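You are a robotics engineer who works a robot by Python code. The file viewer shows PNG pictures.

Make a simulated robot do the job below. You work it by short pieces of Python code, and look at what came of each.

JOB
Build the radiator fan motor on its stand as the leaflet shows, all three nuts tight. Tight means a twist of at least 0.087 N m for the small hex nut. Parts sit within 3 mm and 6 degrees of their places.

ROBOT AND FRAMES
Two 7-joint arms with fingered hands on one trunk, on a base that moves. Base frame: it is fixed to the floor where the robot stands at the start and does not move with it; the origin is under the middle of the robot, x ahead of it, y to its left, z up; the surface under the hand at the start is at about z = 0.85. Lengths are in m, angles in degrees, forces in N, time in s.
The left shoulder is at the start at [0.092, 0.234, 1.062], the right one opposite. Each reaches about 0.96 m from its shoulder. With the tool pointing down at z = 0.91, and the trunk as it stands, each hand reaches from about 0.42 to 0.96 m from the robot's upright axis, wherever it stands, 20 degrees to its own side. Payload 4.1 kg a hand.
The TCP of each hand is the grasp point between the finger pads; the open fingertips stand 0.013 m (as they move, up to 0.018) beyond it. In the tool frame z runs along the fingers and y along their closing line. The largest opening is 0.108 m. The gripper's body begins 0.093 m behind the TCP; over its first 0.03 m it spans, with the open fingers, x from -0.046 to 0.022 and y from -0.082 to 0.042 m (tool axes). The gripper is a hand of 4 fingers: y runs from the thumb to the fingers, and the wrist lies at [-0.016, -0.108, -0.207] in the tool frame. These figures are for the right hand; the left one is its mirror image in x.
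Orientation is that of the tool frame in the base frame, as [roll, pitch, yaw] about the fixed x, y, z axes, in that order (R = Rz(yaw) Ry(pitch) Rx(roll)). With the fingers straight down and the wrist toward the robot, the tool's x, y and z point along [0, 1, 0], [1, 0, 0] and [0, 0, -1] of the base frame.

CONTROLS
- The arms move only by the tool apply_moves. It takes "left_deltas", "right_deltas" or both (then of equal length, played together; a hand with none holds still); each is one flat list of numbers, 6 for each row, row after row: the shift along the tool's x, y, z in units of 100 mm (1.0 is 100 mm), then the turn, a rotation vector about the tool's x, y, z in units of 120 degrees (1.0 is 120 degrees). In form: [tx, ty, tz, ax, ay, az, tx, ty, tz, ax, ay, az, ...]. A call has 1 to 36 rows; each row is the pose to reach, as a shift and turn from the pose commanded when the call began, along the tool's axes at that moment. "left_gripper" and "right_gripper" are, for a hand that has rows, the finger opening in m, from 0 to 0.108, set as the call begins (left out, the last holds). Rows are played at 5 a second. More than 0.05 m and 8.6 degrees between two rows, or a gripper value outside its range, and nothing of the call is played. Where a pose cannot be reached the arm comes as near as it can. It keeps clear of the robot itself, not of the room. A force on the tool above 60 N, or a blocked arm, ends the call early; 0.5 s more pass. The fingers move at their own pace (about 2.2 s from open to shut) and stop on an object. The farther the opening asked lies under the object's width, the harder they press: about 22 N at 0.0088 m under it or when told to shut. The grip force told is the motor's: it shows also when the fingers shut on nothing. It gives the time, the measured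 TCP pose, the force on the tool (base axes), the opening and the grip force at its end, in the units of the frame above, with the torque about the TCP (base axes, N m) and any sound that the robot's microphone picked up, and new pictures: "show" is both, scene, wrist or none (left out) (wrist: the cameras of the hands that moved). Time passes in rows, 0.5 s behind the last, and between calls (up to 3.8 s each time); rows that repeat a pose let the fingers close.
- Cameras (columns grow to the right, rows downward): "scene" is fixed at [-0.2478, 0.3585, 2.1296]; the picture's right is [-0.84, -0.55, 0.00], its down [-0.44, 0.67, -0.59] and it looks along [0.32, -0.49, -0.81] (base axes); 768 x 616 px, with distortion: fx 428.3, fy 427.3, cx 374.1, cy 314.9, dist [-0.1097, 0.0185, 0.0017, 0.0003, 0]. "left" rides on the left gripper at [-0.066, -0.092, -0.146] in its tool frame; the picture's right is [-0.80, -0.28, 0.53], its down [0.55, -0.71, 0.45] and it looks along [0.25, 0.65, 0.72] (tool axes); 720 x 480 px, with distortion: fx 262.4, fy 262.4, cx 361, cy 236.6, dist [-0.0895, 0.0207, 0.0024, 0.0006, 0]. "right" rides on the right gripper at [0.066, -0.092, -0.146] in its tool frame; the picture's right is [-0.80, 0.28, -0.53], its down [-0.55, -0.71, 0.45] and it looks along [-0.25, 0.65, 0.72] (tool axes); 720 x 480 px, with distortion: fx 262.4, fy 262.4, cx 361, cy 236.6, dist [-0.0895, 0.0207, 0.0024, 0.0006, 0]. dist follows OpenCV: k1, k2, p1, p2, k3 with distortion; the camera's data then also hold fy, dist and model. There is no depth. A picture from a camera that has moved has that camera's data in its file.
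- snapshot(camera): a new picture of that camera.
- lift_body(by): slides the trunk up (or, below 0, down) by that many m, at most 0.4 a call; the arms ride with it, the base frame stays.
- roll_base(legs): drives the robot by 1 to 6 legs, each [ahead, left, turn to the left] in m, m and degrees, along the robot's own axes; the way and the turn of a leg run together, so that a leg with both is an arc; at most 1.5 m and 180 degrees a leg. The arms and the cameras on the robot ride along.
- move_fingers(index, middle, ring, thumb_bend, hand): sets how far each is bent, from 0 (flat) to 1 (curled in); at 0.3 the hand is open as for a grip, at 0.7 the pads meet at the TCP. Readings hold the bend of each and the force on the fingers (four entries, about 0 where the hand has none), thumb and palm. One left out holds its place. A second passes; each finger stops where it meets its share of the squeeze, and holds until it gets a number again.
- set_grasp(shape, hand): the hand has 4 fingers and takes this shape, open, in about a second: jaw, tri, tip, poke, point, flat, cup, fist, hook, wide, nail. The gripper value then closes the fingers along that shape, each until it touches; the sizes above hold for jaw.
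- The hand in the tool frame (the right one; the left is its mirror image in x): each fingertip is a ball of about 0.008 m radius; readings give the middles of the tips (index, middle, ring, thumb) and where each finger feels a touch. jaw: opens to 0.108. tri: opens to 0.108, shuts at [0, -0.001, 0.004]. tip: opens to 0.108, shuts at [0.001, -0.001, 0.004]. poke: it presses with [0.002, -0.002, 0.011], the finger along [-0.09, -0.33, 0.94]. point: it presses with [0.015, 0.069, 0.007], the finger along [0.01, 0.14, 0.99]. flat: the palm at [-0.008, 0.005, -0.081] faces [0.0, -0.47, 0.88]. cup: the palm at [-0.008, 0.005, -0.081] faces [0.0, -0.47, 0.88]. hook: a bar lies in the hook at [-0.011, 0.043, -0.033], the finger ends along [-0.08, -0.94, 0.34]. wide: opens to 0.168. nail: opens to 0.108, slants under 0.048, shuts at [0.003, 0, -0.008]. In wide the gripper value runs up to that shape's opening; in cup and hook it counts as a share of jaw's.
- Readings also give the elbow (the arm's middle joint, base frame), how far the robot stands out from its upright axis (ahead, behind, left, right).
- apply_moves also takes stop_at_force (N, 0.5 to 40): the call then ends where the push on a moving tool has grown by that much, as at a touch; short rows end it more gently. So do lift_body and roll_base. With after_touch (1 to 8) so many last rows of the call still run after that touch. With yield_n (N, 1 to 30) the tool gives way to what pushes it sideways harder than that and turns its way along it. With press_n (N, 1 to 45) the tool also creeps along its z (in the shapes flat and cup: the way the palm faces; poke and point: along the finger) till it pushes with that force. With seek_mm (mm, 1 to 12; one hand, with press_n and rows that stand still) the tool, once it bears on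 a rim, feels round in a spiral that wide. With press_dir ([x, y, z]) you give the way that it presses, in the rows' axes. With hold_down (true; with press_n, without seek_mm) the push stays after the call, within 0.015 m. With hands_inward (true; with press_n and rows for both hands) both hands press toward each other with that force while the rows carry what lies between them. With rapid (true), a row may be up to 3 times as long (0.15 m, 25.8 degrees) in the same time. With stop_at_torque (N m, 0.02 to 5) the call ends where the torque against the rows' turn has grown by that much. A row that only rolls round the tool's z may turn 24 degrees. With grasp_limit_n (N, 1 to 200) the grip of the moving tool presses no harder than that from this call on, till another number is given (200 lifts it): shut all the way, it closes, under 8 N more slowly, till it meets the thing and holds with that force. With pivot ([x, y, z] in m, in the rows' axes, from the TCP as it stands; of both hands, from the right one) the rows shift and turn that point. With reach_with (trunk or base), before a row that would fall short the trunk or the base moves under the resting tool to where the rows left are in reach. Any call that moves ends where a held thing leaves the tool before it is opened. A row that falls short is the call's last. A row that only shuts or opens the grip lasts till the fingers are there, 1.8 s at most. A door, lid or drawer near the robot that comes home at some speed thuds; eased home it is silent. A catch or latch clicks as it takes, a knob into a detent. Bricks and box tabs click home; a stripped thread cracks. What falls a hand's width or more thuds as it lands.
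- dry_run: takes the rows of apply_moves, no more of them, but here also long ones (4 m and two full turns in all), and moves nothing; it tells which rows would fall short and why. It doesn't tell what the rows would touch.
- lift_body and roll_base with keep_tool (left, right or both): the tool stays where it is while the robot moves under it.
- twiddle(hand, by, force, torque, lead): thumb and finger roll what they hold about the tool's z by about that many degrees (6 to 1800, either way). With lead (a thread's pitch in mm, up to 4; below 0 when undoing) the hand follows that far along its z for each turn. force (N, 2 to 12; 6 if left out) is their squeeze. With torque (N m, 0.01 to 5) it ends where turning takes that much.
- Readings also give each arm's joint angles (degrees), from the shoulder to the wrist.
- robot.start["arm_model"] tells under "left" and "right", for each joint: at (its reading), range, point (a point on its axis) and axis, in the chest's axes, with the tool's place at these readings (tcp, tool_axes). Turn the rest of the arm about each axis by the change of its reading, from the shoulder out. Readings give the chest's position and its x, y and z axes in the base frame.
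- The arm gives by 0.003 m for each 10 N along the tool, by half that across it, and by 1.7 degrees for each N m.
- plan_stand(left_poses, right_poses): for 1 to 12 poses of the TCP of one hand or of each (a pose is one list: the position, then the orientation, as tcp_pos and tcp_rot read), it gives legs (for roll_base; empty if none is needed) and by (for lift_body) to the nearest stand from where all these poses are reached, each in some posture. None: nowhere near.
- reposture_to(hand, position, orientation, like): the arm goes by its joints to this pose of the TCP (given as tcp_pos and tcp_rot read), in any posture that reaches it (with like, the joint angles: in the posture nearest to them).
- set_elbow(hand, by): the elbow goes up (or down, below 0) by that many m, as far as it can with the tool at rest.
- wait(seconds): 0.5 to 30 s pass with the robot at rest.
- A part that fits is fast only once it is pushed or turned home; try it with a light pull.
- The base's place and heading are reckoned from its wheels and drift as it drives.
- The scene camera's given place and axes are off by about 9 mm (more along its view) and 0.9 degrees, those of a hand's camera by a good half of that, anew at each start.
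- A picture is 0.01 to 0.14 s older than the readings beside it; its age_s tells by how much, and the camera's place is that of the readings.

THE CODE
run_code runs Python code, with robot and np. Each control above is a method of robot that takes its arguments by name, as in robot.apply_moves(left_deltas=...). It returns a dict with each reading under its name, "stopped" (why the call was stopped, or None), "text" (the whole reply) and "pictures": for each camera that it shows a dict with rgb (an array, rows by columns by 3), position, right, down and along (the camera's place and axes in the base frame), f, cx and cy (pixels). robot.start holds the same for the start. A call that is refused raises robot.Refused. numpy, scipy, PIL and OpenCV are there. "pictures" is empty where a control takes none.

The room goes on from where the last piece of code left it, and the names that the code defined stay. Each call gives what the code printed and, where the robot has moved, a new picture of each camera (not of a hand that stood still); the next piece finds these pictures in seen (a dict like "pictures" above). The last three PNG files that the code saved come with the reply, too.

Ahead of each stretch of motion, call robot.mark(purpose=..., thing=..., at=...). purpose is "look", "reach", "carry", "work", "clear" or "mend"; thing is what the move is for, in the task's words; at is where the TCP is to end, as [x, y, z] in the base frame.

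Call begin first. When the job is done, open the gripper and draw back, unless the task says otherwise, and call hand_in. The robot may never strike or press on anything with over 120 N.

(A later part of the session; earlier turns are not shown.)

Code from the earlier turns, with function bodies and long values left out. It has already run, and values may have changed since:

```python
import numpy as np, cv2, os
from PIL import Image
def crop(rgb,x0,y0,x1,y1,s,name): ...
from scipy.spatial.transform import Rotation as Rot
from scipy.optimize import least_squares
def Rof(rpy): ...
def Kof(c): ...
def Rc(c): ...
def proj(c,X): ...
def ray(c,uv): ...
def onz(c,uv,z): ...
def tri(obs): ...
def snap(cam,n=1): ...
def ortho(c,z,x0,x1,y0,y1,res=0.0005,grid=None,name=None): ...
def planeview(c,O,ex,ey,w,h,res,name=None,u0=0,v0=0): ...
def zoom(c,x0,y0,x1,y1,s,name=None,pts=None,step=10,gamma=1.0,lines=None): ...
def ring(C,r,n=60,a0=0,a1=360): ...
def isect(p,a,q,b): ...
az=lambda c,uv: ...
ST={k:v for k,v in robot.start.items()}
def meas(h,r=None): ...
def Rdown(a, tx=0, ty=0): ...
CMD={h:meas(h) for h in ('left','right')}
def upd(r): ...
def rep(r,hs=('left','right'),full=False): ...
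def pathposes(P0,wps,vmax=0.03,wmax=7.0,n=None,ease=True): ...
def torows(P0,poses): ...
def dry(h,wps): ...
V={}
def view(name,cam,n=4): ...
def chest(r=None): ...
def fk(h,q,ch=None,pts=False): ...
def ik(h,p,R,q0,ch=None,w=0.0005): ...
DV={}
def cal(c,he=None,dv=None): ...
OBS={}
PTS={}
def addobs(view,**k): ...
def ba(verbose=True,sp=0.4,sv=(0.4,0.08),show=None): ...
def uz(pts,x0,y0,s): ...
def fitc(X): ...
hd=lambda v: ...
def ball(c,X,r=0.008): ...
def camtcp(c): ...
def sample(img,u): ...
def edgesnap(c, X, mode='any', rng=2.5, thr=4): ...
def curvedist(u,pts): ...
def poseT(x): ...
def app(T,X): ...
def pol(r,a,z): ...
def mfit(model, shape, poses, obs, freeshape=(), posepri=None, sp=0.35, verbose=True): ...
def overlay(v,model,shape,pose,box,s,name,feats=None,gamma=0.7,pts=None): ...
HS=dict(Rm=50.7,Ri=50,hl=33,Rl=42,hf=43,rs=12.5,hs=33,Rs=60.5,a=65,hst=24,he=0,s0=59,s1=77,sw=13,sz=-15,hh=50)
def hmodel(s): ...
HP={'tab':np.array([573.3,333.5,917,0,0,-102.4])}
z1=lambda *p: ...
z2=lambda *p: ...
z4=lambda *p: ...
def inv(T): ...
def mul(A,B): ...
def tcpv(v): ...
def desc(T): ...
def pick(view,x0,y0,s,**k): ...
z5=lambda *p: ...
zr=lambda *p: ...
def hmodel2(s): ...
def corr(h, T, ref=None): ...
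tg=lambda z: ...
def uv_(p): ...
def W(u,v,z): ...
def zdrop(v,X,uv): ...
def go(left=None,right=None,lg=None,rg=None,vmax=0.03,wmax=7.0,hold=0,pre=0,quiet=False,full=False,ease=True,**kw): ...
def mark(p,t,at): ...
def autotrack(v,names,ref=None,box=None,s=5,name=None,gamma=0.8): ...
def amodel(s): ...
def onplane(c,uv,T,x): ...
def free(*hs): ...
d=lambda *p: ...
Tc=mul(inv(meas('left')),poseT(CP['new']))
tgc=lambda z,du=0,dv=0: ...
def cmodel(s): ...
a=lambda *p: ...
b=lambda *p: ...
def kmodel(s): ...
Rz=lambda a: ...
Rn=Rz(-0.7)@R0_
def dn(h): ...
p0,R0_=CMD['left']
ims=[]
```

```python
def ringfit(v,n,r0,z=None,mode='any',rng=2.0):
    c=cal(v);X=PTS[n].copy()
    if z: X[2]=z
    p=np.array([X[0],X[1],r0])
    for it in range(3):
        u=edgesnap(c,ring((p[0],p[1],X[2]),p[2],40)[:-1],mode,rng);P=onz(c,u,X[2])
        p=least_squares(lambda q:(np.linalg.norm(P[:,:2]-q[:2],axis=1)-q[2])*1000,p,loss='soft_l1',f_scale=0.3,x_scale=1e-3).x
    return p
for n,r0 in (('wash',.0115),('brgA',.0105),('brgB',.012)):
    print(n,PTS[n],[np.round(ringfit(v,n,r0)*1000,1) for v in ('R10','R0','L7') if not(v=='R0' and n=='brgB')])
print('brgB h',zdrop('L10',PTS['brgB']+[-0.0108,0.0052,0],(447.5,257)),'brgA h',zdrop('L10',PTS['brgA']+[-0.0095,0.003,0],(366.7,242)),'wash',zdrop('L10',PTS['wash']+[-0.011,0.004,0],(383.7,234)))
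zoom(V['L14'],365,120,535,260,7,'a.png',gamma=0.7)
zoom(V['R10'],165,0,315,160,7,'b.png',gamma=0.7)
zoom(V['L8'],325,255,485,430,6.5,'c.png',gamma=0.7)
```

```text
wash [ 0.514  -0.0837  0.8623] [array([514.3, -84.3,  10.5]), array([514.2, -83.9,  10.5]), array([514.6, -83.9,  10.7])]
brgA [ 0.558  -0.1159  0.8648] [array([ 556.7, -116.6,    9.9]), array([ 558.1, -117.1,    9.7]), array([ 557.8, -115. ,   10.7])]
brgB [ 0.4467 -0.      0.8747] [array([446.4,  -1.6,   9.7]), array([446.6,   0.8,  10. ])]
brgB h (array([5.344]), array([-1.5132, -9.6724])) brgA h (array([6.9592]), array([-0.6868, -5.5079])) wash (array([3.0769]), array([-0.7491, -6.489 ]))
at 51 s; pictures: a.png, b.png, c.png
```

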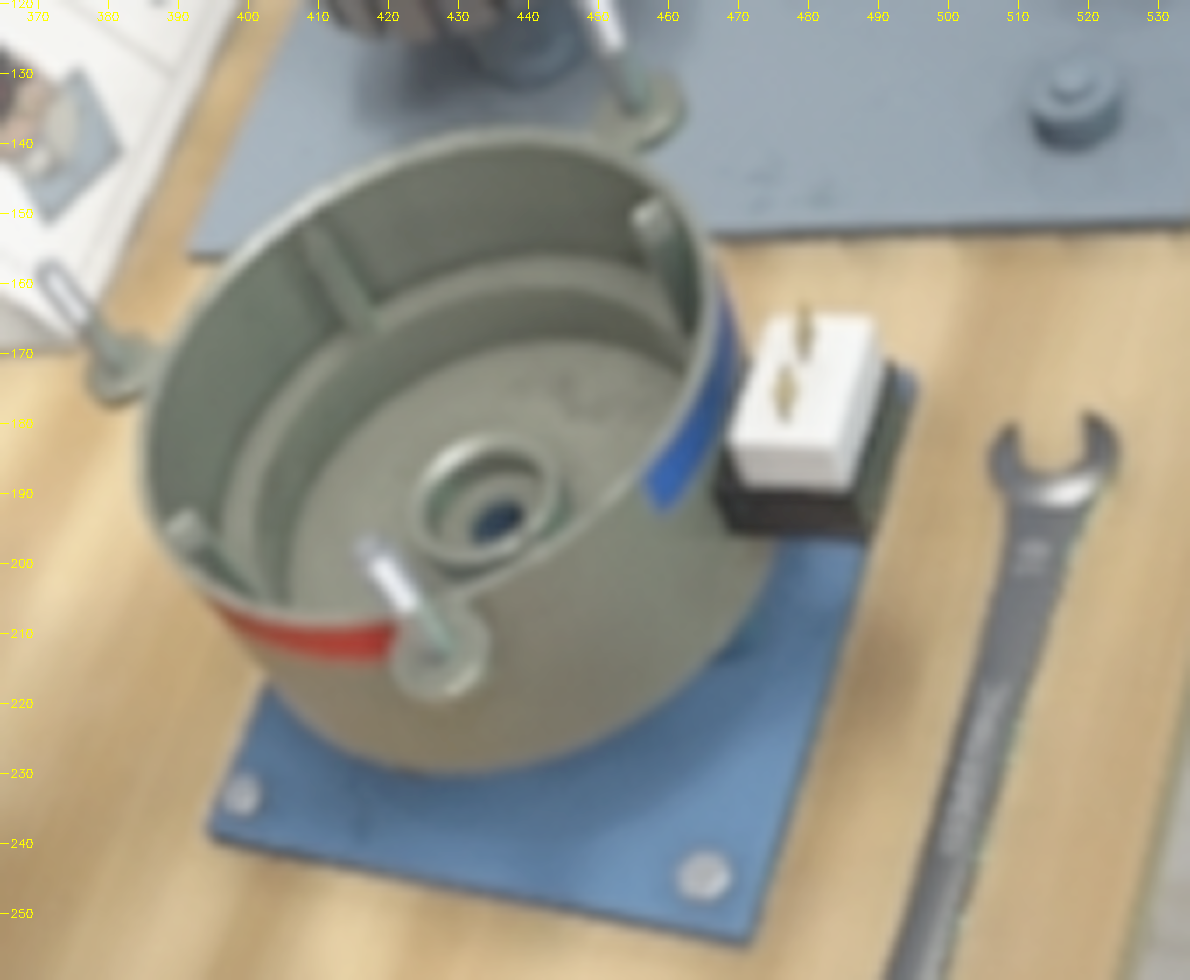

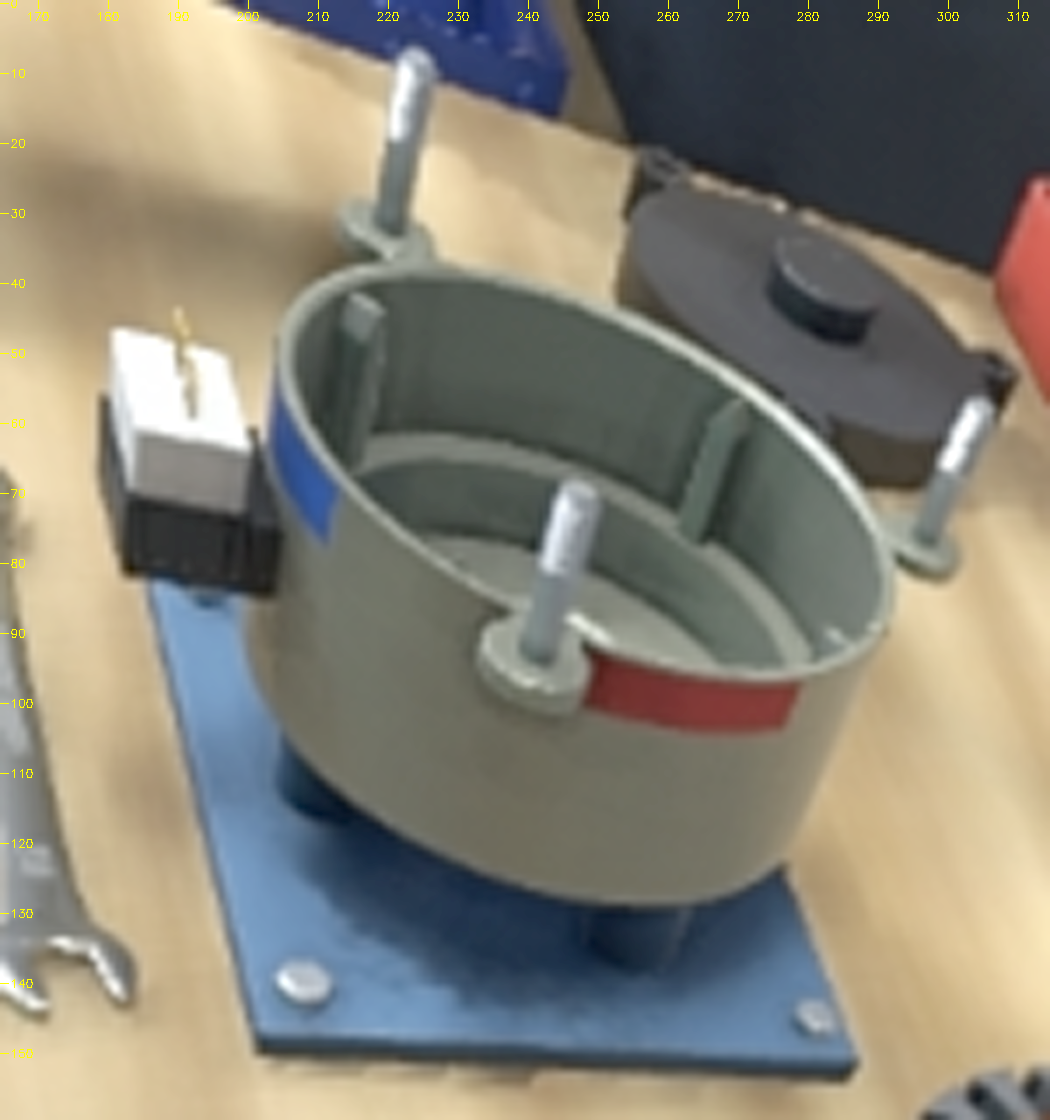

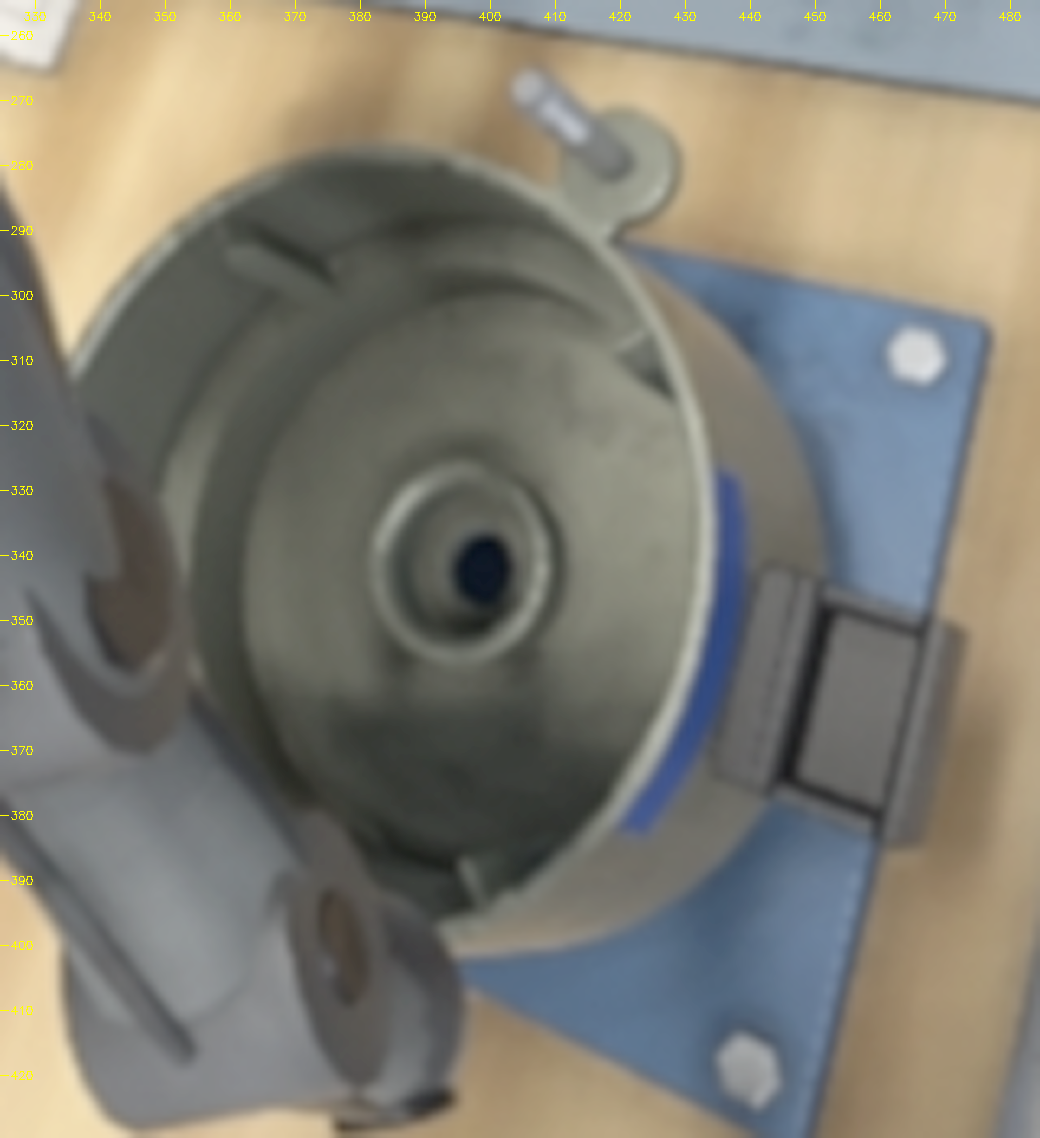

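```python
pick('L14',365,120,7,scrFL=(704,875),scrBL=(240,795),plFL=(745,943),plBL=(207,830),peg1=(1071,78))
pick('L8',325,255,6.5,scrFR=(916,355),scrFL=(749,1069),plFR=(988,326))
for n in ('wash','brgB','nutB','brgA'):
    for v in ('L14','L8'):
        if n=='wash':
            c=cal(v);u=edgesnap(c,ring(PTS[n],0.0105,30)[:-1],'any',3);P=onz(c,u,PTS[n][2]);f=fitc(P)[0];addobs(v,wash=proj(c,np.r_[f[:2],PTS[n][2]]))
ba(verbose=False,show=('scr',));print(DV['L14'],DV['L8'])
for v in ('R10',): DV[v]=DV['R1']
a=lambda *p:uz(p,365,120,7);b=lambda *p:uz(p,165,0,7)
HP['st']=np.array([556.4,149.2,938,0,0,167.35])
HO6=[('L14','st','rim',a((146,470),(165,370),(225,275),(320,195),(420,148),(520,133),(650,165),(700,230),(712,310),(690,400),(620,490),(540,560),(340,627),(240,605),(175,550))),('L14','st','seat',a((420,505),(440,460),(490,440),(540,455),(555,495),(520,545),(470,561),(432,545))),
('L14','st','studA',a((580,-12))[0]),('L14','st','studB',a((367,545))[0]),('L14','st','studC',a((48,270))[0]),('L14','st','earB',a((441,648))[0]),('L14','st','earA',a((640,103))[0]),('L14','st','earC',a((118,368))[0]),
('L14','st','wall',a((215,490),(270,385),(450,272),(550,254),(630,270))),('L14','st','ledge',a((255,510),(300,405),(450,302),(550,284),(630,298))),('L14','st','floor',a((290,560),(330,460),(470,355),(560,338),(640,355))),('L14','st','bot',a((300,725),(380,762),(460,772),(560,755),(670,700),(760,600))),
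('R10','st','rim',b((286,370),(310,305),(370,272),(470,273),(580,298),(690,350),(790,425),(860,510),(885,590),(860,655),(790,680),(680,672),(480,602),(400,545),(320,460))),('R10','st','studA',b((578,491))[0]),('R10','st','studB',b((415,60))[0]),('R10','st','studC',b((977,407))[0]),('R10','st','earA',b((536,652))[0]),('R10','st','earB',b((390,224))[0]),('R10','st','earC',b((923,543))[0]),
('R10','st','wall',b((400,434),(480,431),(570,447),(650,482),(740,555),(795,630))),('R10','st','ledge',b((400,462),(480,458),(570,480),(660,522),(740,590))),('R10','st','bot',b((255,690),(320,780),(420,850),(540,892),(650,905),(740,890)))]
HO6=[o for o in HO6 if not(o[0]=='L14' and o[2]=='studA')]
mfit(hmodel2,HS,HP,HO6,freeshape=['Rm','Ri','hl','Rl','hf','rs','hs','Rs','a','hst','he','hb'],posepri={'st':(HP['st'].copy(),[5,5,5,.3,.3,2])},verbose=False)
mark('reach','washer',(0.5143,-0.084,0.862))
r=upd(robot.set_grasp(shape='nail',hand='right'));free('right')
r=go(right=[((0.5143,-0.084,0.90),Rdown(20))],rg=0.032,full=True,hold=3);free('right')
view('R11','right');view('L15','left');DV['L15']=DV['L14'];V['L15']['tcp']=V['L14']['tcp']
```

```text
left [-1.28  1.77 -4.88  0.52 -0.02  0.28] +- [0.54 0.51 0.78 0.09 0.1  0.08]
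right [-1.59  0.48  3.85  0.02  0.03 -0.32] +- [1.07 1.03 0.98 0.16 0.14 0.1 ]
scene [ 5.97 -5.84 -4.57  0.12 -0.09 -0.39] +- [4.88 4.98 4.23 0.18 0.21 0.14]
L7 17 rms 0.26 [-0.07 -0.3  -0.13  0.03  0.01 -0.06] [('plFR', array([-0.2, -1.1]))]
scrBL [0.616  0.1902 0.864 ] [0.6 0.4 1.6]
scrBR [0.5929 0.0863 0.8629] [0.5 0.4 0.8]
scrFR [0.4975 0.108  0.8639] [0.3 0.3 0.8]
scrFL [0.5204 0.2115 0.8634] [0.3 0.3 0.9]
[-0.3412  0.0179 -0.1478  0.0208  0.0231 -0.0224] [ 0.0652 -0.1067  0.0352  0.0029 -0.0046 -0.0377]
{'Rm': '51.54+-0.15', 'Ri': '49.72+-0.58', 'hl': '29.21+-0.50', 'Rl': '41.94+-0.48', 'hf': '45.81+-0.75', 'rs': '13.55+-0.20', 'hs': '40.47+-0.42', 'Rs': '60.71+-0.16', 'a': '64.93+-0.20', 'hst': '29.74+-0.27', 'he': '1.50+-0.29', 'hb': '50.64+-0.30'}
st [556.87 148.34 938.4    0.11   0.13 167.81] +- [0.13 0.1  0.18 0.11 0.13 0.13]
t 54.6 stopped: None
  > right joints allow a turn about the tool's z of: [310.0, -40.0]
right [0.5134, -0.0837, 0.9005] [-179.9, -0.1, 110.2] F [0.0, -0.4, 0.1] T [-0.01, 0.0, -0.01] open 0.0309 grip 0.0
   tips [[0.0008, 0.0222, -0.0068], [-0.0083, -0.0043, -0.0511], [-0.0269, -0.0081, -0.0602], [-0.0006, -0.0252, -0.0086]] ff [0.0, 0.0, 0.0, 0.0, 0.0, 0.0] bend [0.67, 0.93, 0.95, 0.3] 
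   q [61.0, 52.2, -52.7, 125.2, -128.6, 82.8, -120.5] elbow [0.3861, -0.4667, 1.0775]
   meas-cmd mm [-0.9  0.3  0.5] deg [0.06 0.13 0.2 ] meanF [0.39, -0.11, 0.15] touch None
at 55 s; pictures: scene, right
```

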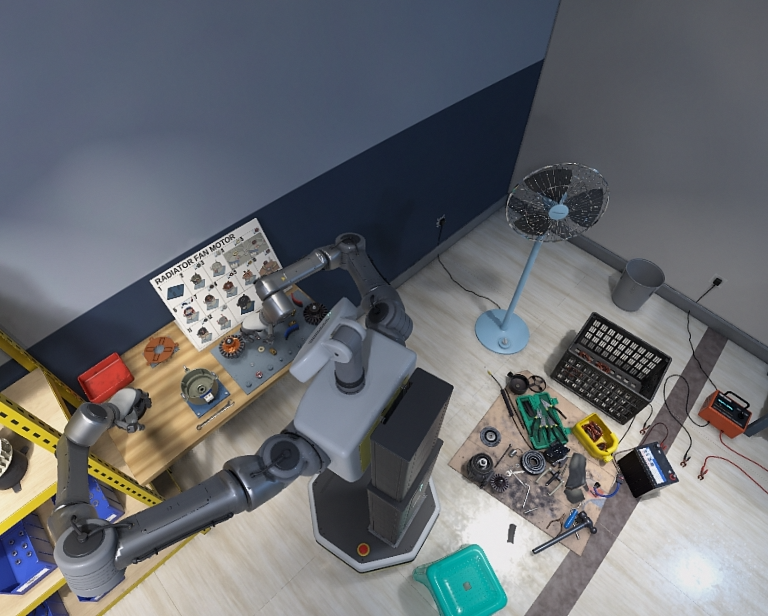

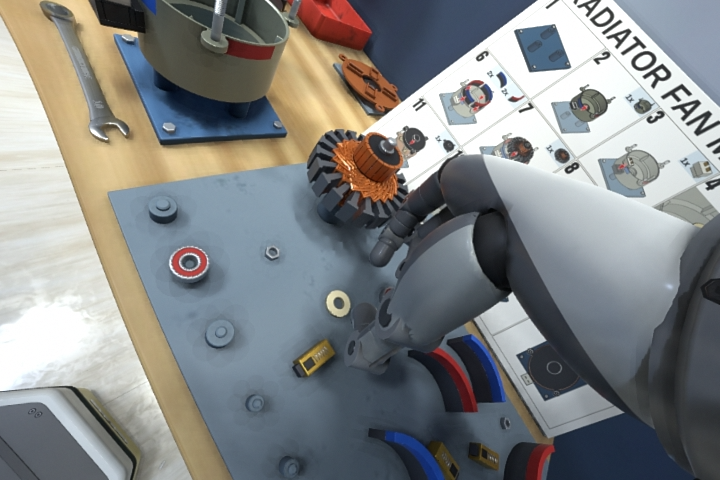

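```python
names=[n for n in PTS if n in OBS and not n.startswith(('con','stud','hole','sk'))]
autotrack('R11',names,box=(100,100,420,380),s=4.2,name='a.png',gamma=0.7)
autotrack('R11',names,box=(230,270,570,480),s=4,name='b.png',gamma=0.7)
c=cal('L15');p,R=meas('right');T=[p+R@t for t in ST['right_fingertips']]
zoom(c,400,0,540,130,8,'c.png',gamma=0.75,lines=[ball(c,t) for t in T])
```

```text
at 55 s; pictures: a.png, b.png, c.png
```

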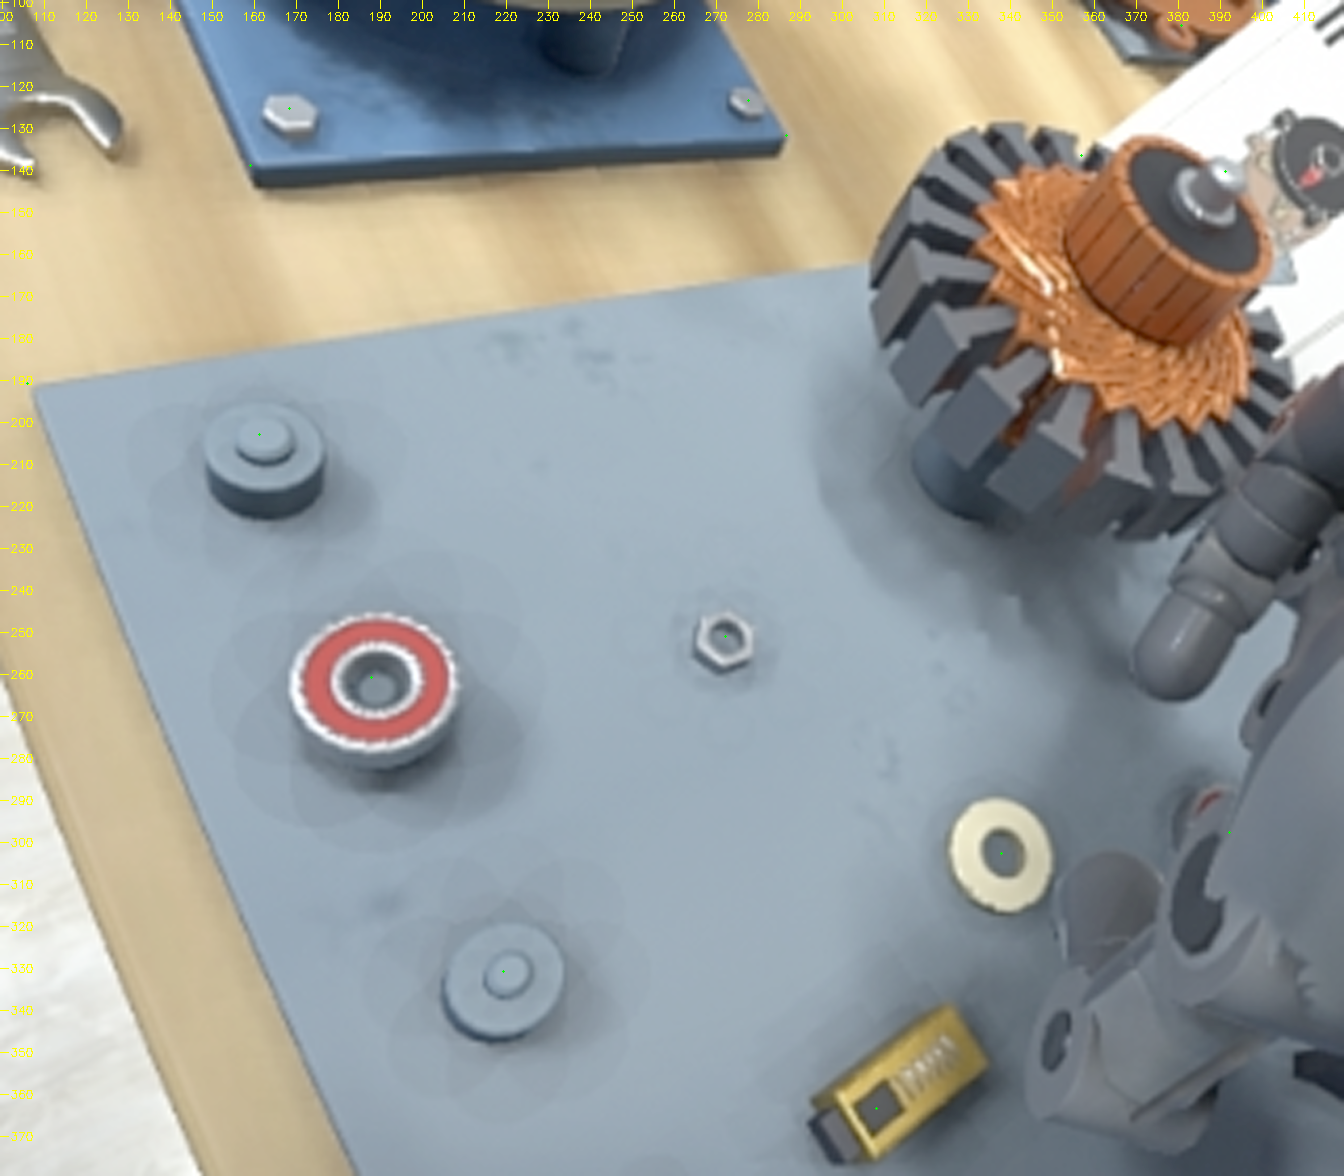

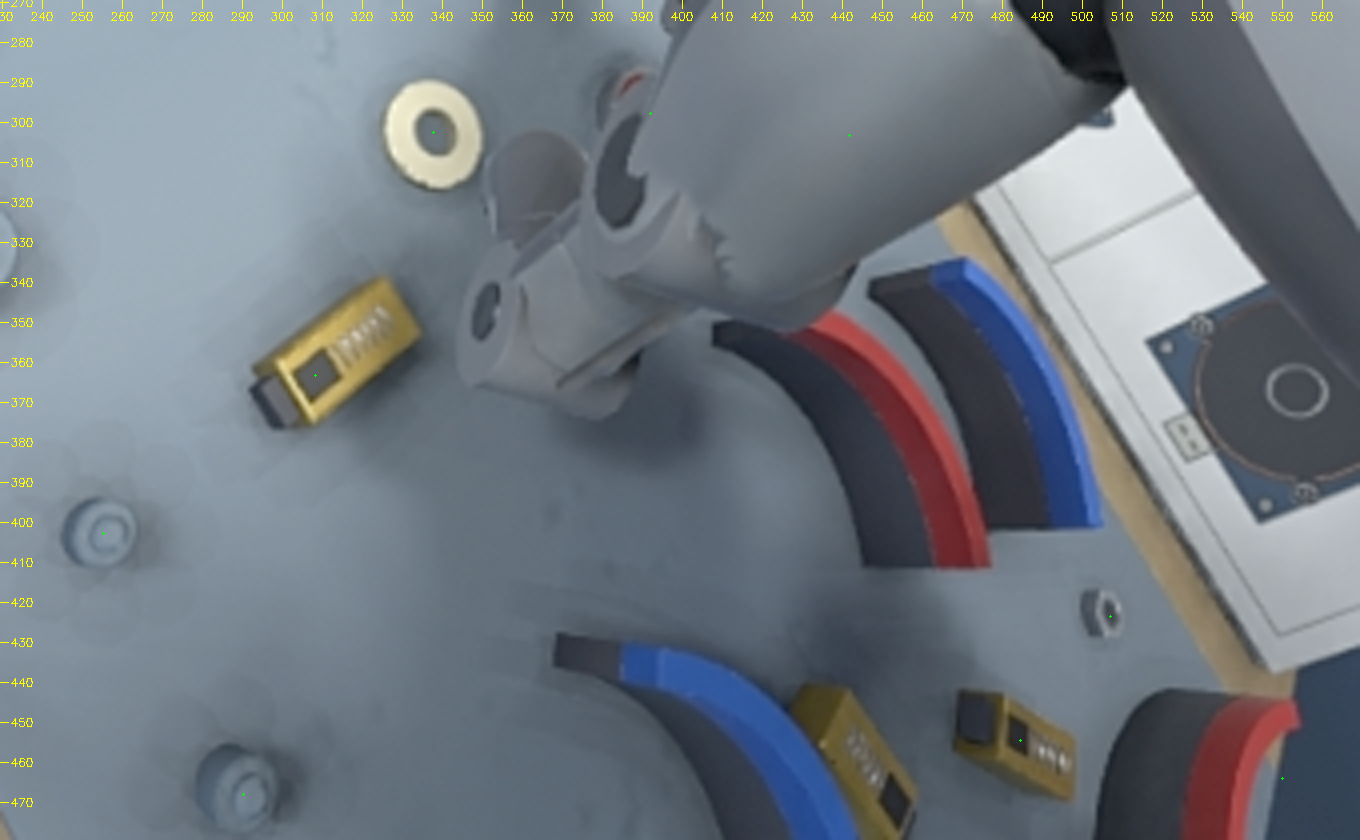

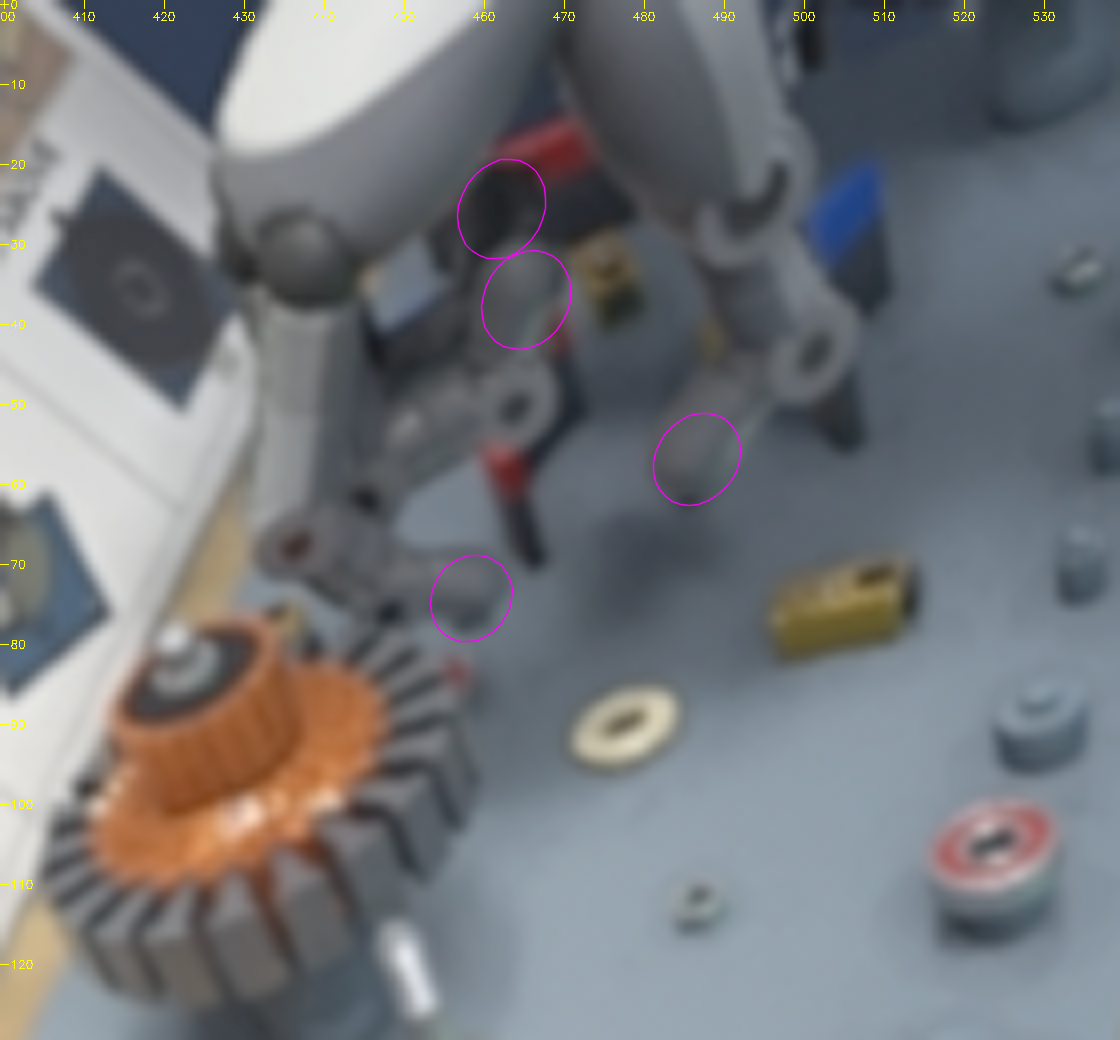

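```python
pick('R11',100,100,4.2,scrFR=(290,112),scrBR=(746,101),plFR=(252,169),plBR=(785,137),matFL=(32,386),peg1=(266,437),brgB=(376,680),peg3=(509,972),nutB=(724,638),wash=(1001,854),br1w=(879,1108),shaft=(1227,172))
pick('R11',230,270,4,peg4=(110,534),peg5=(247,795),nutA=(1108,614),br3w=(1018,738))
ba(verbose=False,show=('wash','brgB','peg1'));print(DV['R11'],DV['R1'])
DV['L15']=DV['L14']
T=tcpv('R11');c=cal('L15')
for nm,p,x in (('iMCP',(303,258),0.0095),('iPIP',(295,547),0.014),('iDIP',(392,612),0.009),('itip',(470,595),0.001),('tIP',(815,352),0.010),('tMP',(770,190),0.012),('mDIP',(515,405),0.0),('mPIP',(366,498),-0.002)):
    print(nm,onplane(c,uz([p],400,0,8)[0],T,x))
# side view of the hand, rectified on the plane x=0.003
ys=np.arange(0.08,-0.08,-0.0002);zs=np.arange(-0.11,0.015,0.0002)
G=np.stack([np.full((len(zs),len(ys)),0.003),np.tile(ys,(len(zs),1)),np.tile(zs[:,None],(1,len(ys)))],-1)
u=proj(c,app(T,G)).astype(np.float32);im=cv2.remap(c['rgb'],u[...,0],u[...,1],cv2.INTER_CUBIC);im=(255*(im/255.)**0.7).astype(np.uint8)
for y in np.arange(-0.07,0.08,0.01):
    for z in np.arange(-0.1,0.011,0.01): cv2.drawMarker(im,(int((0.08-y)/0.0002),int((z+0.11)/0.0002)),(0,255,0) if abs(y)>1e-6 and abs(z)>1e-6 else (255,0,0),cv2.MARKER_CROSS,5,1)
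Image.fromarray(im).save('a.png')
```

```text
left [-1.21  1.74 -4.97  0.51 -0.04  0.28] +- [0.53 0.5  0.75 0.09 0.1  0.08]
right [-1.17  0.07  3.67 -0.04 -0.04 -0.28] +- [0.83 0.77 0.87 0.12 0.12 0.09]
scene [ 5.75 -5.57 -4.14  0.11 -0.09 -0.39] +- [4.87 4.95 4.19 0.18 0.21 0.14]
L10 14 rms 0.34 [-0.48  0.35  0.78 -0.03  0.03  0.12] [('plFR', array([1.1, 0.1]))]
L7 17 rms 0.26 [-0.08 -0.3  -0.15  0.03  0.01 -0.05] [('plFR', array([-0.2, -1.1]))]
wash [ 0.5139 -0.0839  0.8619] [0.5 0.5 0.7]
peg1 [0.4566 0.0437 0.8698] [0.3 0.4 0.7]
brgB [ 0.4466 -0.0002  0.8745] [0.4 0.5 0.7]
[-0.1323  0.2329  0.2259  0.013  -0.0157 -0.0502] [ 0.0467 -0.1816 -0.3181  0.0048  0.0307  0.0446]
iMCP [ 0.0095  0.0325 -0.0879]
iPIP [ 0.014   0.0512 -0.0432]
iDIP [ 0.009   0.0382 -0.0177]
itip [ 0.001   0.0223 -0.0077]
tIP [ 0.01   -0.0463 -0.0225]
tMP [ 0.012  -0.0429 -0.0554]
mDIP [ 0.      0.0042 -0.0382]
mPIP [-0.002   0.0345 -0.036 ]
at 55 s; pictures: a.png
```

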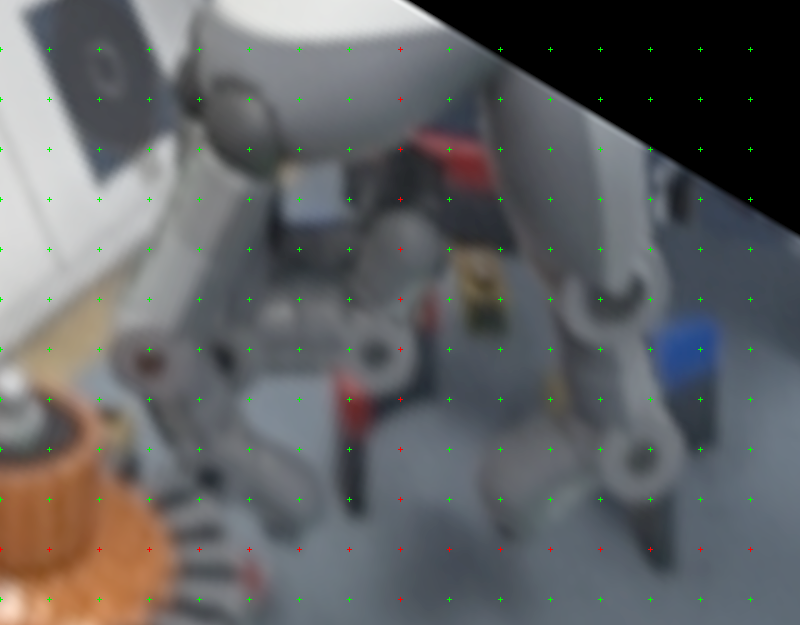

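```python
dry('right',[((0.514,-0.084,0.862),Rdown(-15)),((0.437,-0.044,0.89),Rdown(-5)),((0.437,-0.044,0.867),Rdown(-5))])
wp=ringfit('R11','wash',0.0105);print(wp)
def tipmid(h): t=np.array(ST[h+'_fingertips']);return (t[0]+t[3])/2
Rw=Rdown(-15);m=tipmid('right');m[2]=0
Pw=np.array([wp[0],wp[1],0.8625])-Rw@m
mark('reach','washer',Pw)
r=go(right=[(Pw+[0,0,0.018],Rdown(-12)),(Pw,Rw)],vmax=0.012,hold=1,full=True);free('right')
view('R12','right')
c=cal('R12');p,R=meas('right');T=[p+R@t for t in ST['right_fingertips']]
zoom(c,320,230,440,370,7,'a.png',gamma=0.7,lines=[ball(c,T[0]),ball(c,T[3]),proj(c,ring((wp[0],wp[1],PTS['wash'][2]),0.0105))])
print('offset in tool',(np.r_[wp[:2],PTS['wash'][2]]-p)@R)
```

```text
every row is in reach
right fingertips at the last pose, as now bent (base frame): [[0.46, -0.045, 0.873], [0.433, -0.052, 0.917], [0.427, -0.07, 0.926], [0.413, -0.042, 0.875]]
[ 0.5141 -0.0838  0.0105]
t 56.7 stopped: None
  > right joints allow a turn about the tool's z of: [270.0, -70.0]
right [0.5172, -0.0837, 0.8623] [179.6, 0.2, 74.9] F [-0.7, -0.3, 0.4] T [-0.03, -0.01, -0.01] open 0.032 grip 0.1
   tips [[0.0013, 0.025, -0.0073], [-0.0083, -0.0043, -0.0511], [-0.0269, -0.0081, -0.0602], [-0.0006, -0.0252, -0.0086]] ff [0.0, 0.0, 0.0, 0.1, 0.0, 0.0] bend [0.66, 0.93, 0.95, 0.29] 
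   q [68.1, 42.8, -65.8, 122.3, -137.2, 103.4, -80.7] elbow [0.4284, -0.4051, 1.0863]
   meas-cmd mm [ 1.7  0.6 -0.2] deg [-0.3  -0.33 -0.1 ] meanF None touch None
offset in tool [-0.0009 -0.003   0.0003]
at 57 s; pictures: scene, right, a.png
```

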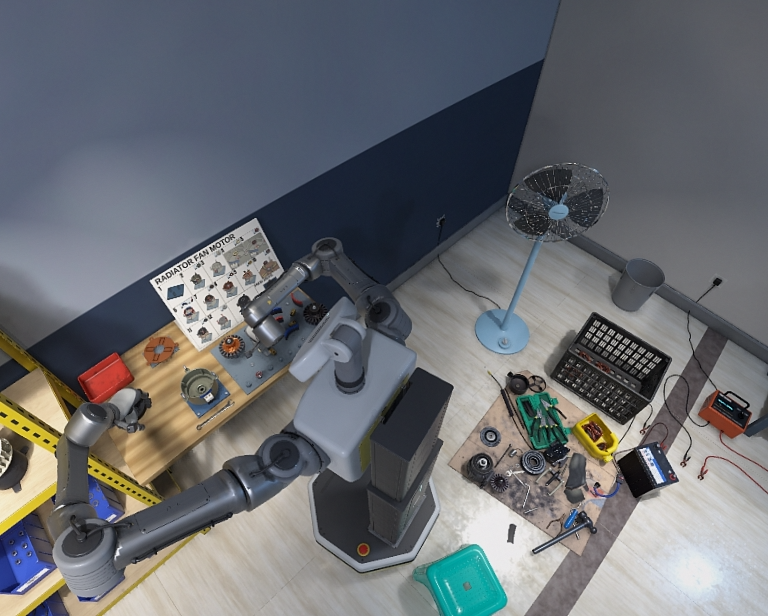

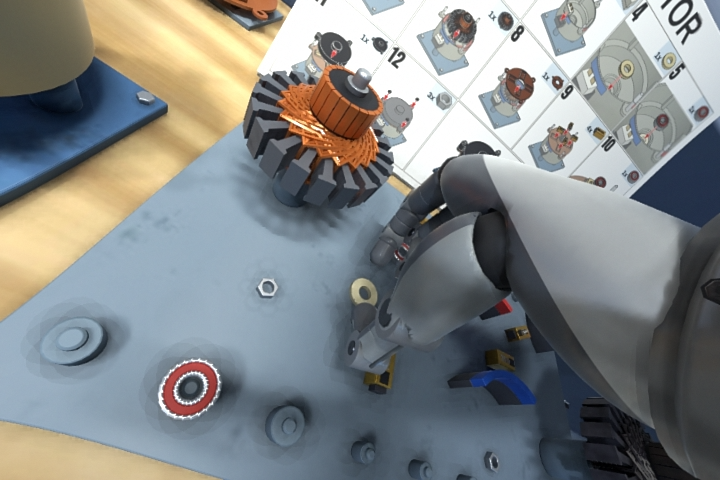

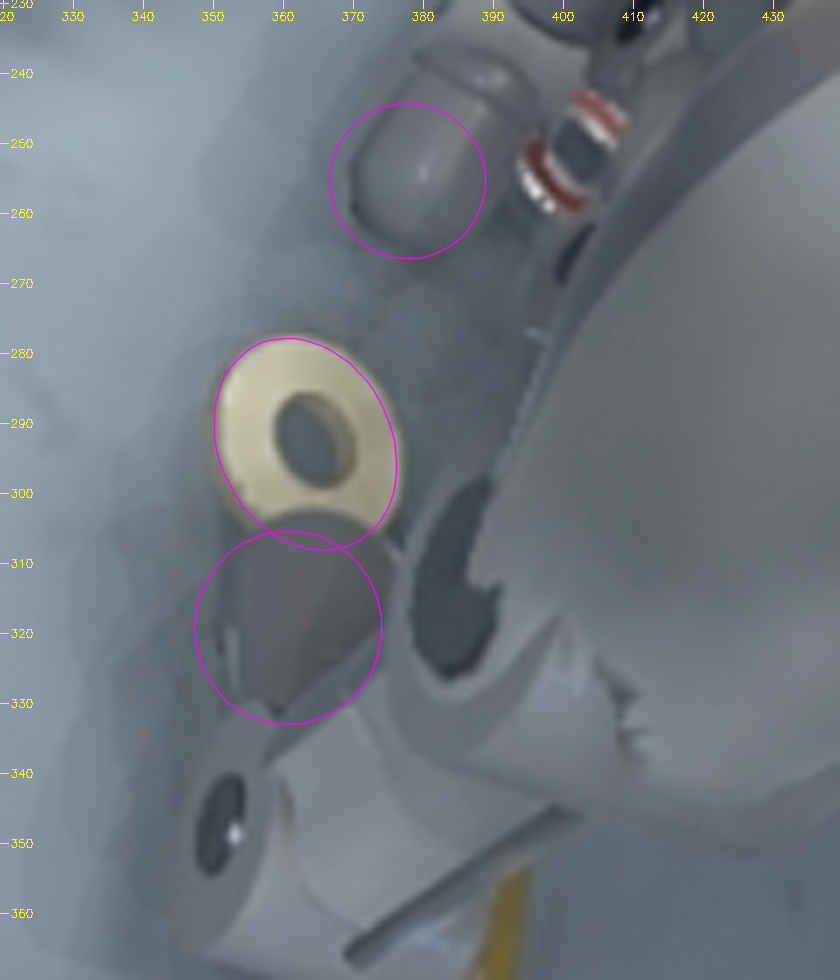

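```python
p,R=CMD['right']
r=go(right=[(p+R@np.array([-0.0018,-0.0028,0]),Rw)],hold=5,press_n=3,full=True)
r=go(right=[CMD['right']],rg=0.0,grasp_limit_n=5,press_n=3,hold=4,full=True)
view('R13','right')
zoom(V['R13'],320,230,440,370,7,'a.png',gamma=0.7)
```

```text
t 58.2 stopped: None
  > right joints allow a turn about the tool's z of: [270.0, -70.0]
right [0.5129, -0.0848, 0.8568] [180.0, 0.0, 75.0] F [0.8, 0.3, 1.6] T [-0.03, -0.02, 0.01] open 0.0325 grip 0.0
   tips [[0.0013, 0.025, -0.0073], [-0.0083, -0.0043, -0.0511], [-0.0269, -0.0081, -0.0602], [-0.0006, -0.0252, -0.0086]] ff [1.5, 0.0, 0.1, 0.0, 0.0, 0.0] bend [0.66, 0.93, 0.95, 0.29] 
   q [67.4, 43.1, -66.0, 122.7, -137.5, 102.9, -80.4] elbow [0.4256, -0.4055, 1.0839]
   meas-cmd mm [0. 0. 0.] deg [0. 0. 0.] meanF [-0.01, -0.08, 0.24] touch [[0.0044, 0.0213, 0.0008], None, None, None]
t 60.4 stopped: None
  > right joints allow a turn about the tool's z of: [270.0, -70.0]
right [0.513, -0.0847, 0.8564] [180.0, 0.0, 75.0] F [-0.2, -1.7, 2.5] T [-0.01, 0.0, -0.01] open 0.0135 grip 4.8
   tips [[0.003, 0.0142, -0.0082], [-0.0094, -0.003, -0.0602], [-0.0269, -0.0052, -0.0676], [0.001, -0.0155, -0.0085]] ff [5.1, 0.0, 0.1, 0.0, 5.1, 0.0] bend [0.72, 0.99, 1.0, 0.29] 
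   q [67.4, 43.0, -66.0, 122.6, -137.5, 102.9, -80.4] elbow [0.4256, -0.4055, 1.0839]
   meas-cmd mm [0. 0. 0.] deg [0. 0. 0.] meanF [-0.17, -0.85, 2.4] touch [[0.0013, 0.0097, -0.0018], None, None, [-0.0023, -0.0104, -0.0014]]
at 60 s; pictures: scene, right, a.png
```

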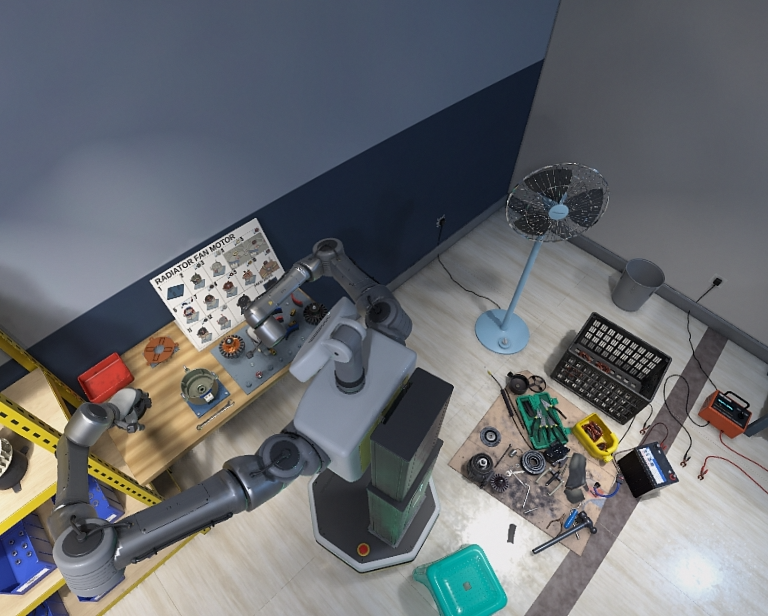

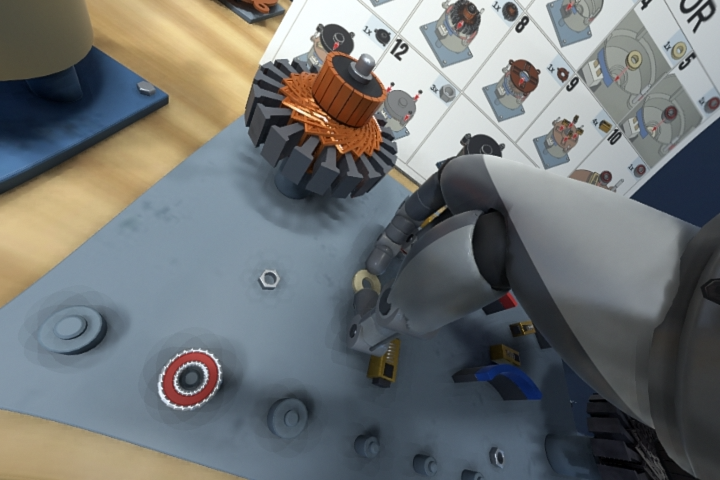

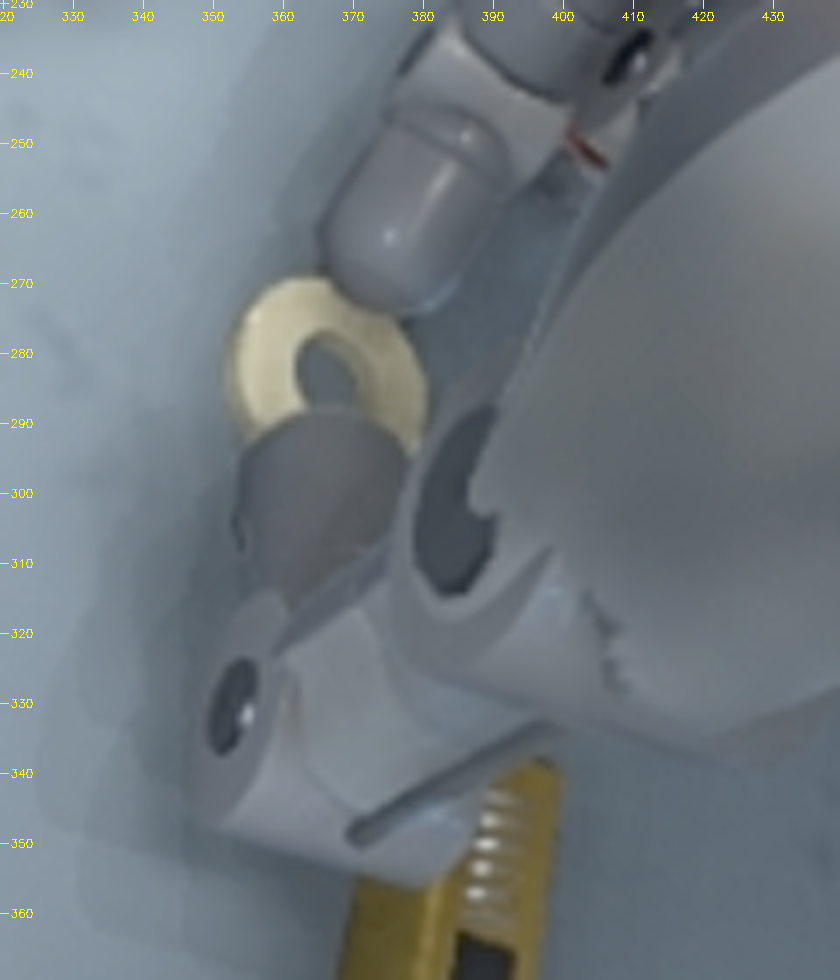

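```python
HC=HP['st'][:2]/1000
mark('carry','washer',np.r_[HC,0.905])
p,R=CMD['right']
r=go(right=[(p+[0,0,0.02],Rw)],vmax=0.008,ease=False,quiet=True)
print(r['right_opening'],r['right_touch']);free('right')
r=go(right=[((0.505,-0.06,0.945),Rdown(-14)),((0.525,0.07,0.988),Rdown(-13)),(np.r_[HC-[0.002,0.01],0.98],Rdown(-12.6)),(np.r_[HC,0.952],Rdown(-12.6))],vmax=0.025,hold=1,full=True);free('right')
view('R14','right');view('L16','left');DV['L16']=DV['L14'];V['L16']['tcp']=V['L14']['tcp']
def sideview(v,T,x,name,res=0.0002):
    c=cal(v);ys=np.arange(0.08,-0.08,-res);zs=np.arange(-0.11,0.03,res)
    G=np.stack([np.full((len(zs),len(ys)),x),np.tile(ys,(len(zs),1)),np.tile(zs[:,None],(1,len(ys)))],-1)
    u=proj(c,app(T,G)).astype(np.float32);im=cv2.remap(c['rgb'],u[...,0],u[...,1],cv2.INTER_CUBIC);im=(255*(im/255.)**0.7).astype(np.uint8)
    for y in np.arange(-0.07,0.08,0.01):
        for z in np.arange(-0.1,0.021,0.01): cv2.drawMarker(im,(int(round((0.08-y)/res)),int(round((z+0.11)/res))),(0,255,0) if abs(y)>1e-6 and abs(z)>1e-6 else (255,0,0),cv2.MARKER_CROSS,5,1)
    Image.fromarray(im).save(name)
sideview('L16',meas('right'),0.009,'a.png')
overlay('R14',hmodel2,HS,HP['st'],(260,220,460,420),6,'b.png',feats=['rim','seat','wall','floor','hole','studA','studB','studC'])
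```

```text
0.0119 [[-0.0021, 0.0108, 0.0003], None, None, [-0.0019, -0.0089, -0.0008]]
t 65.4 stopped: None
  > right joints allow a turn about the tool's z of: [80.0, -80.0]
right [0.5549, 0.1481, 0.9533] [-179.9, -0.1, 77.2] F [-0.3, -0.4, 0.6] T [-0.03, 0.0, 0.0] open 0.0102 grip 2.9
   tips [[0.0034, 0.0133, -0.0074], [-0.0089, -0.0039, -0.0577], [-0.0267, -0.0074, -0.067], [0.0003, -0.0145, -0.0079]] ff [3.4, 0.1, 0.0, 0.0, 3.3, 0.0] bend [0.72, 0.97, 0.99, 0.27] 
   q [98.1, 15.5, -75.8, 87.3, -118.7, 95.5, -77.1] elbow [0.4669, -0.1748, 1.2148]
   meas-cmd mm [-2.  -0.2  1.3] deg [ 0.12  0.08 -0.2 ] meanF None touch [[-0.0033, 0.0096, -0.0001], None, None, [-0.0018, -0.0101, 0.0002]]
at 65 s; pictures: scene, right, a.png, b.png
```

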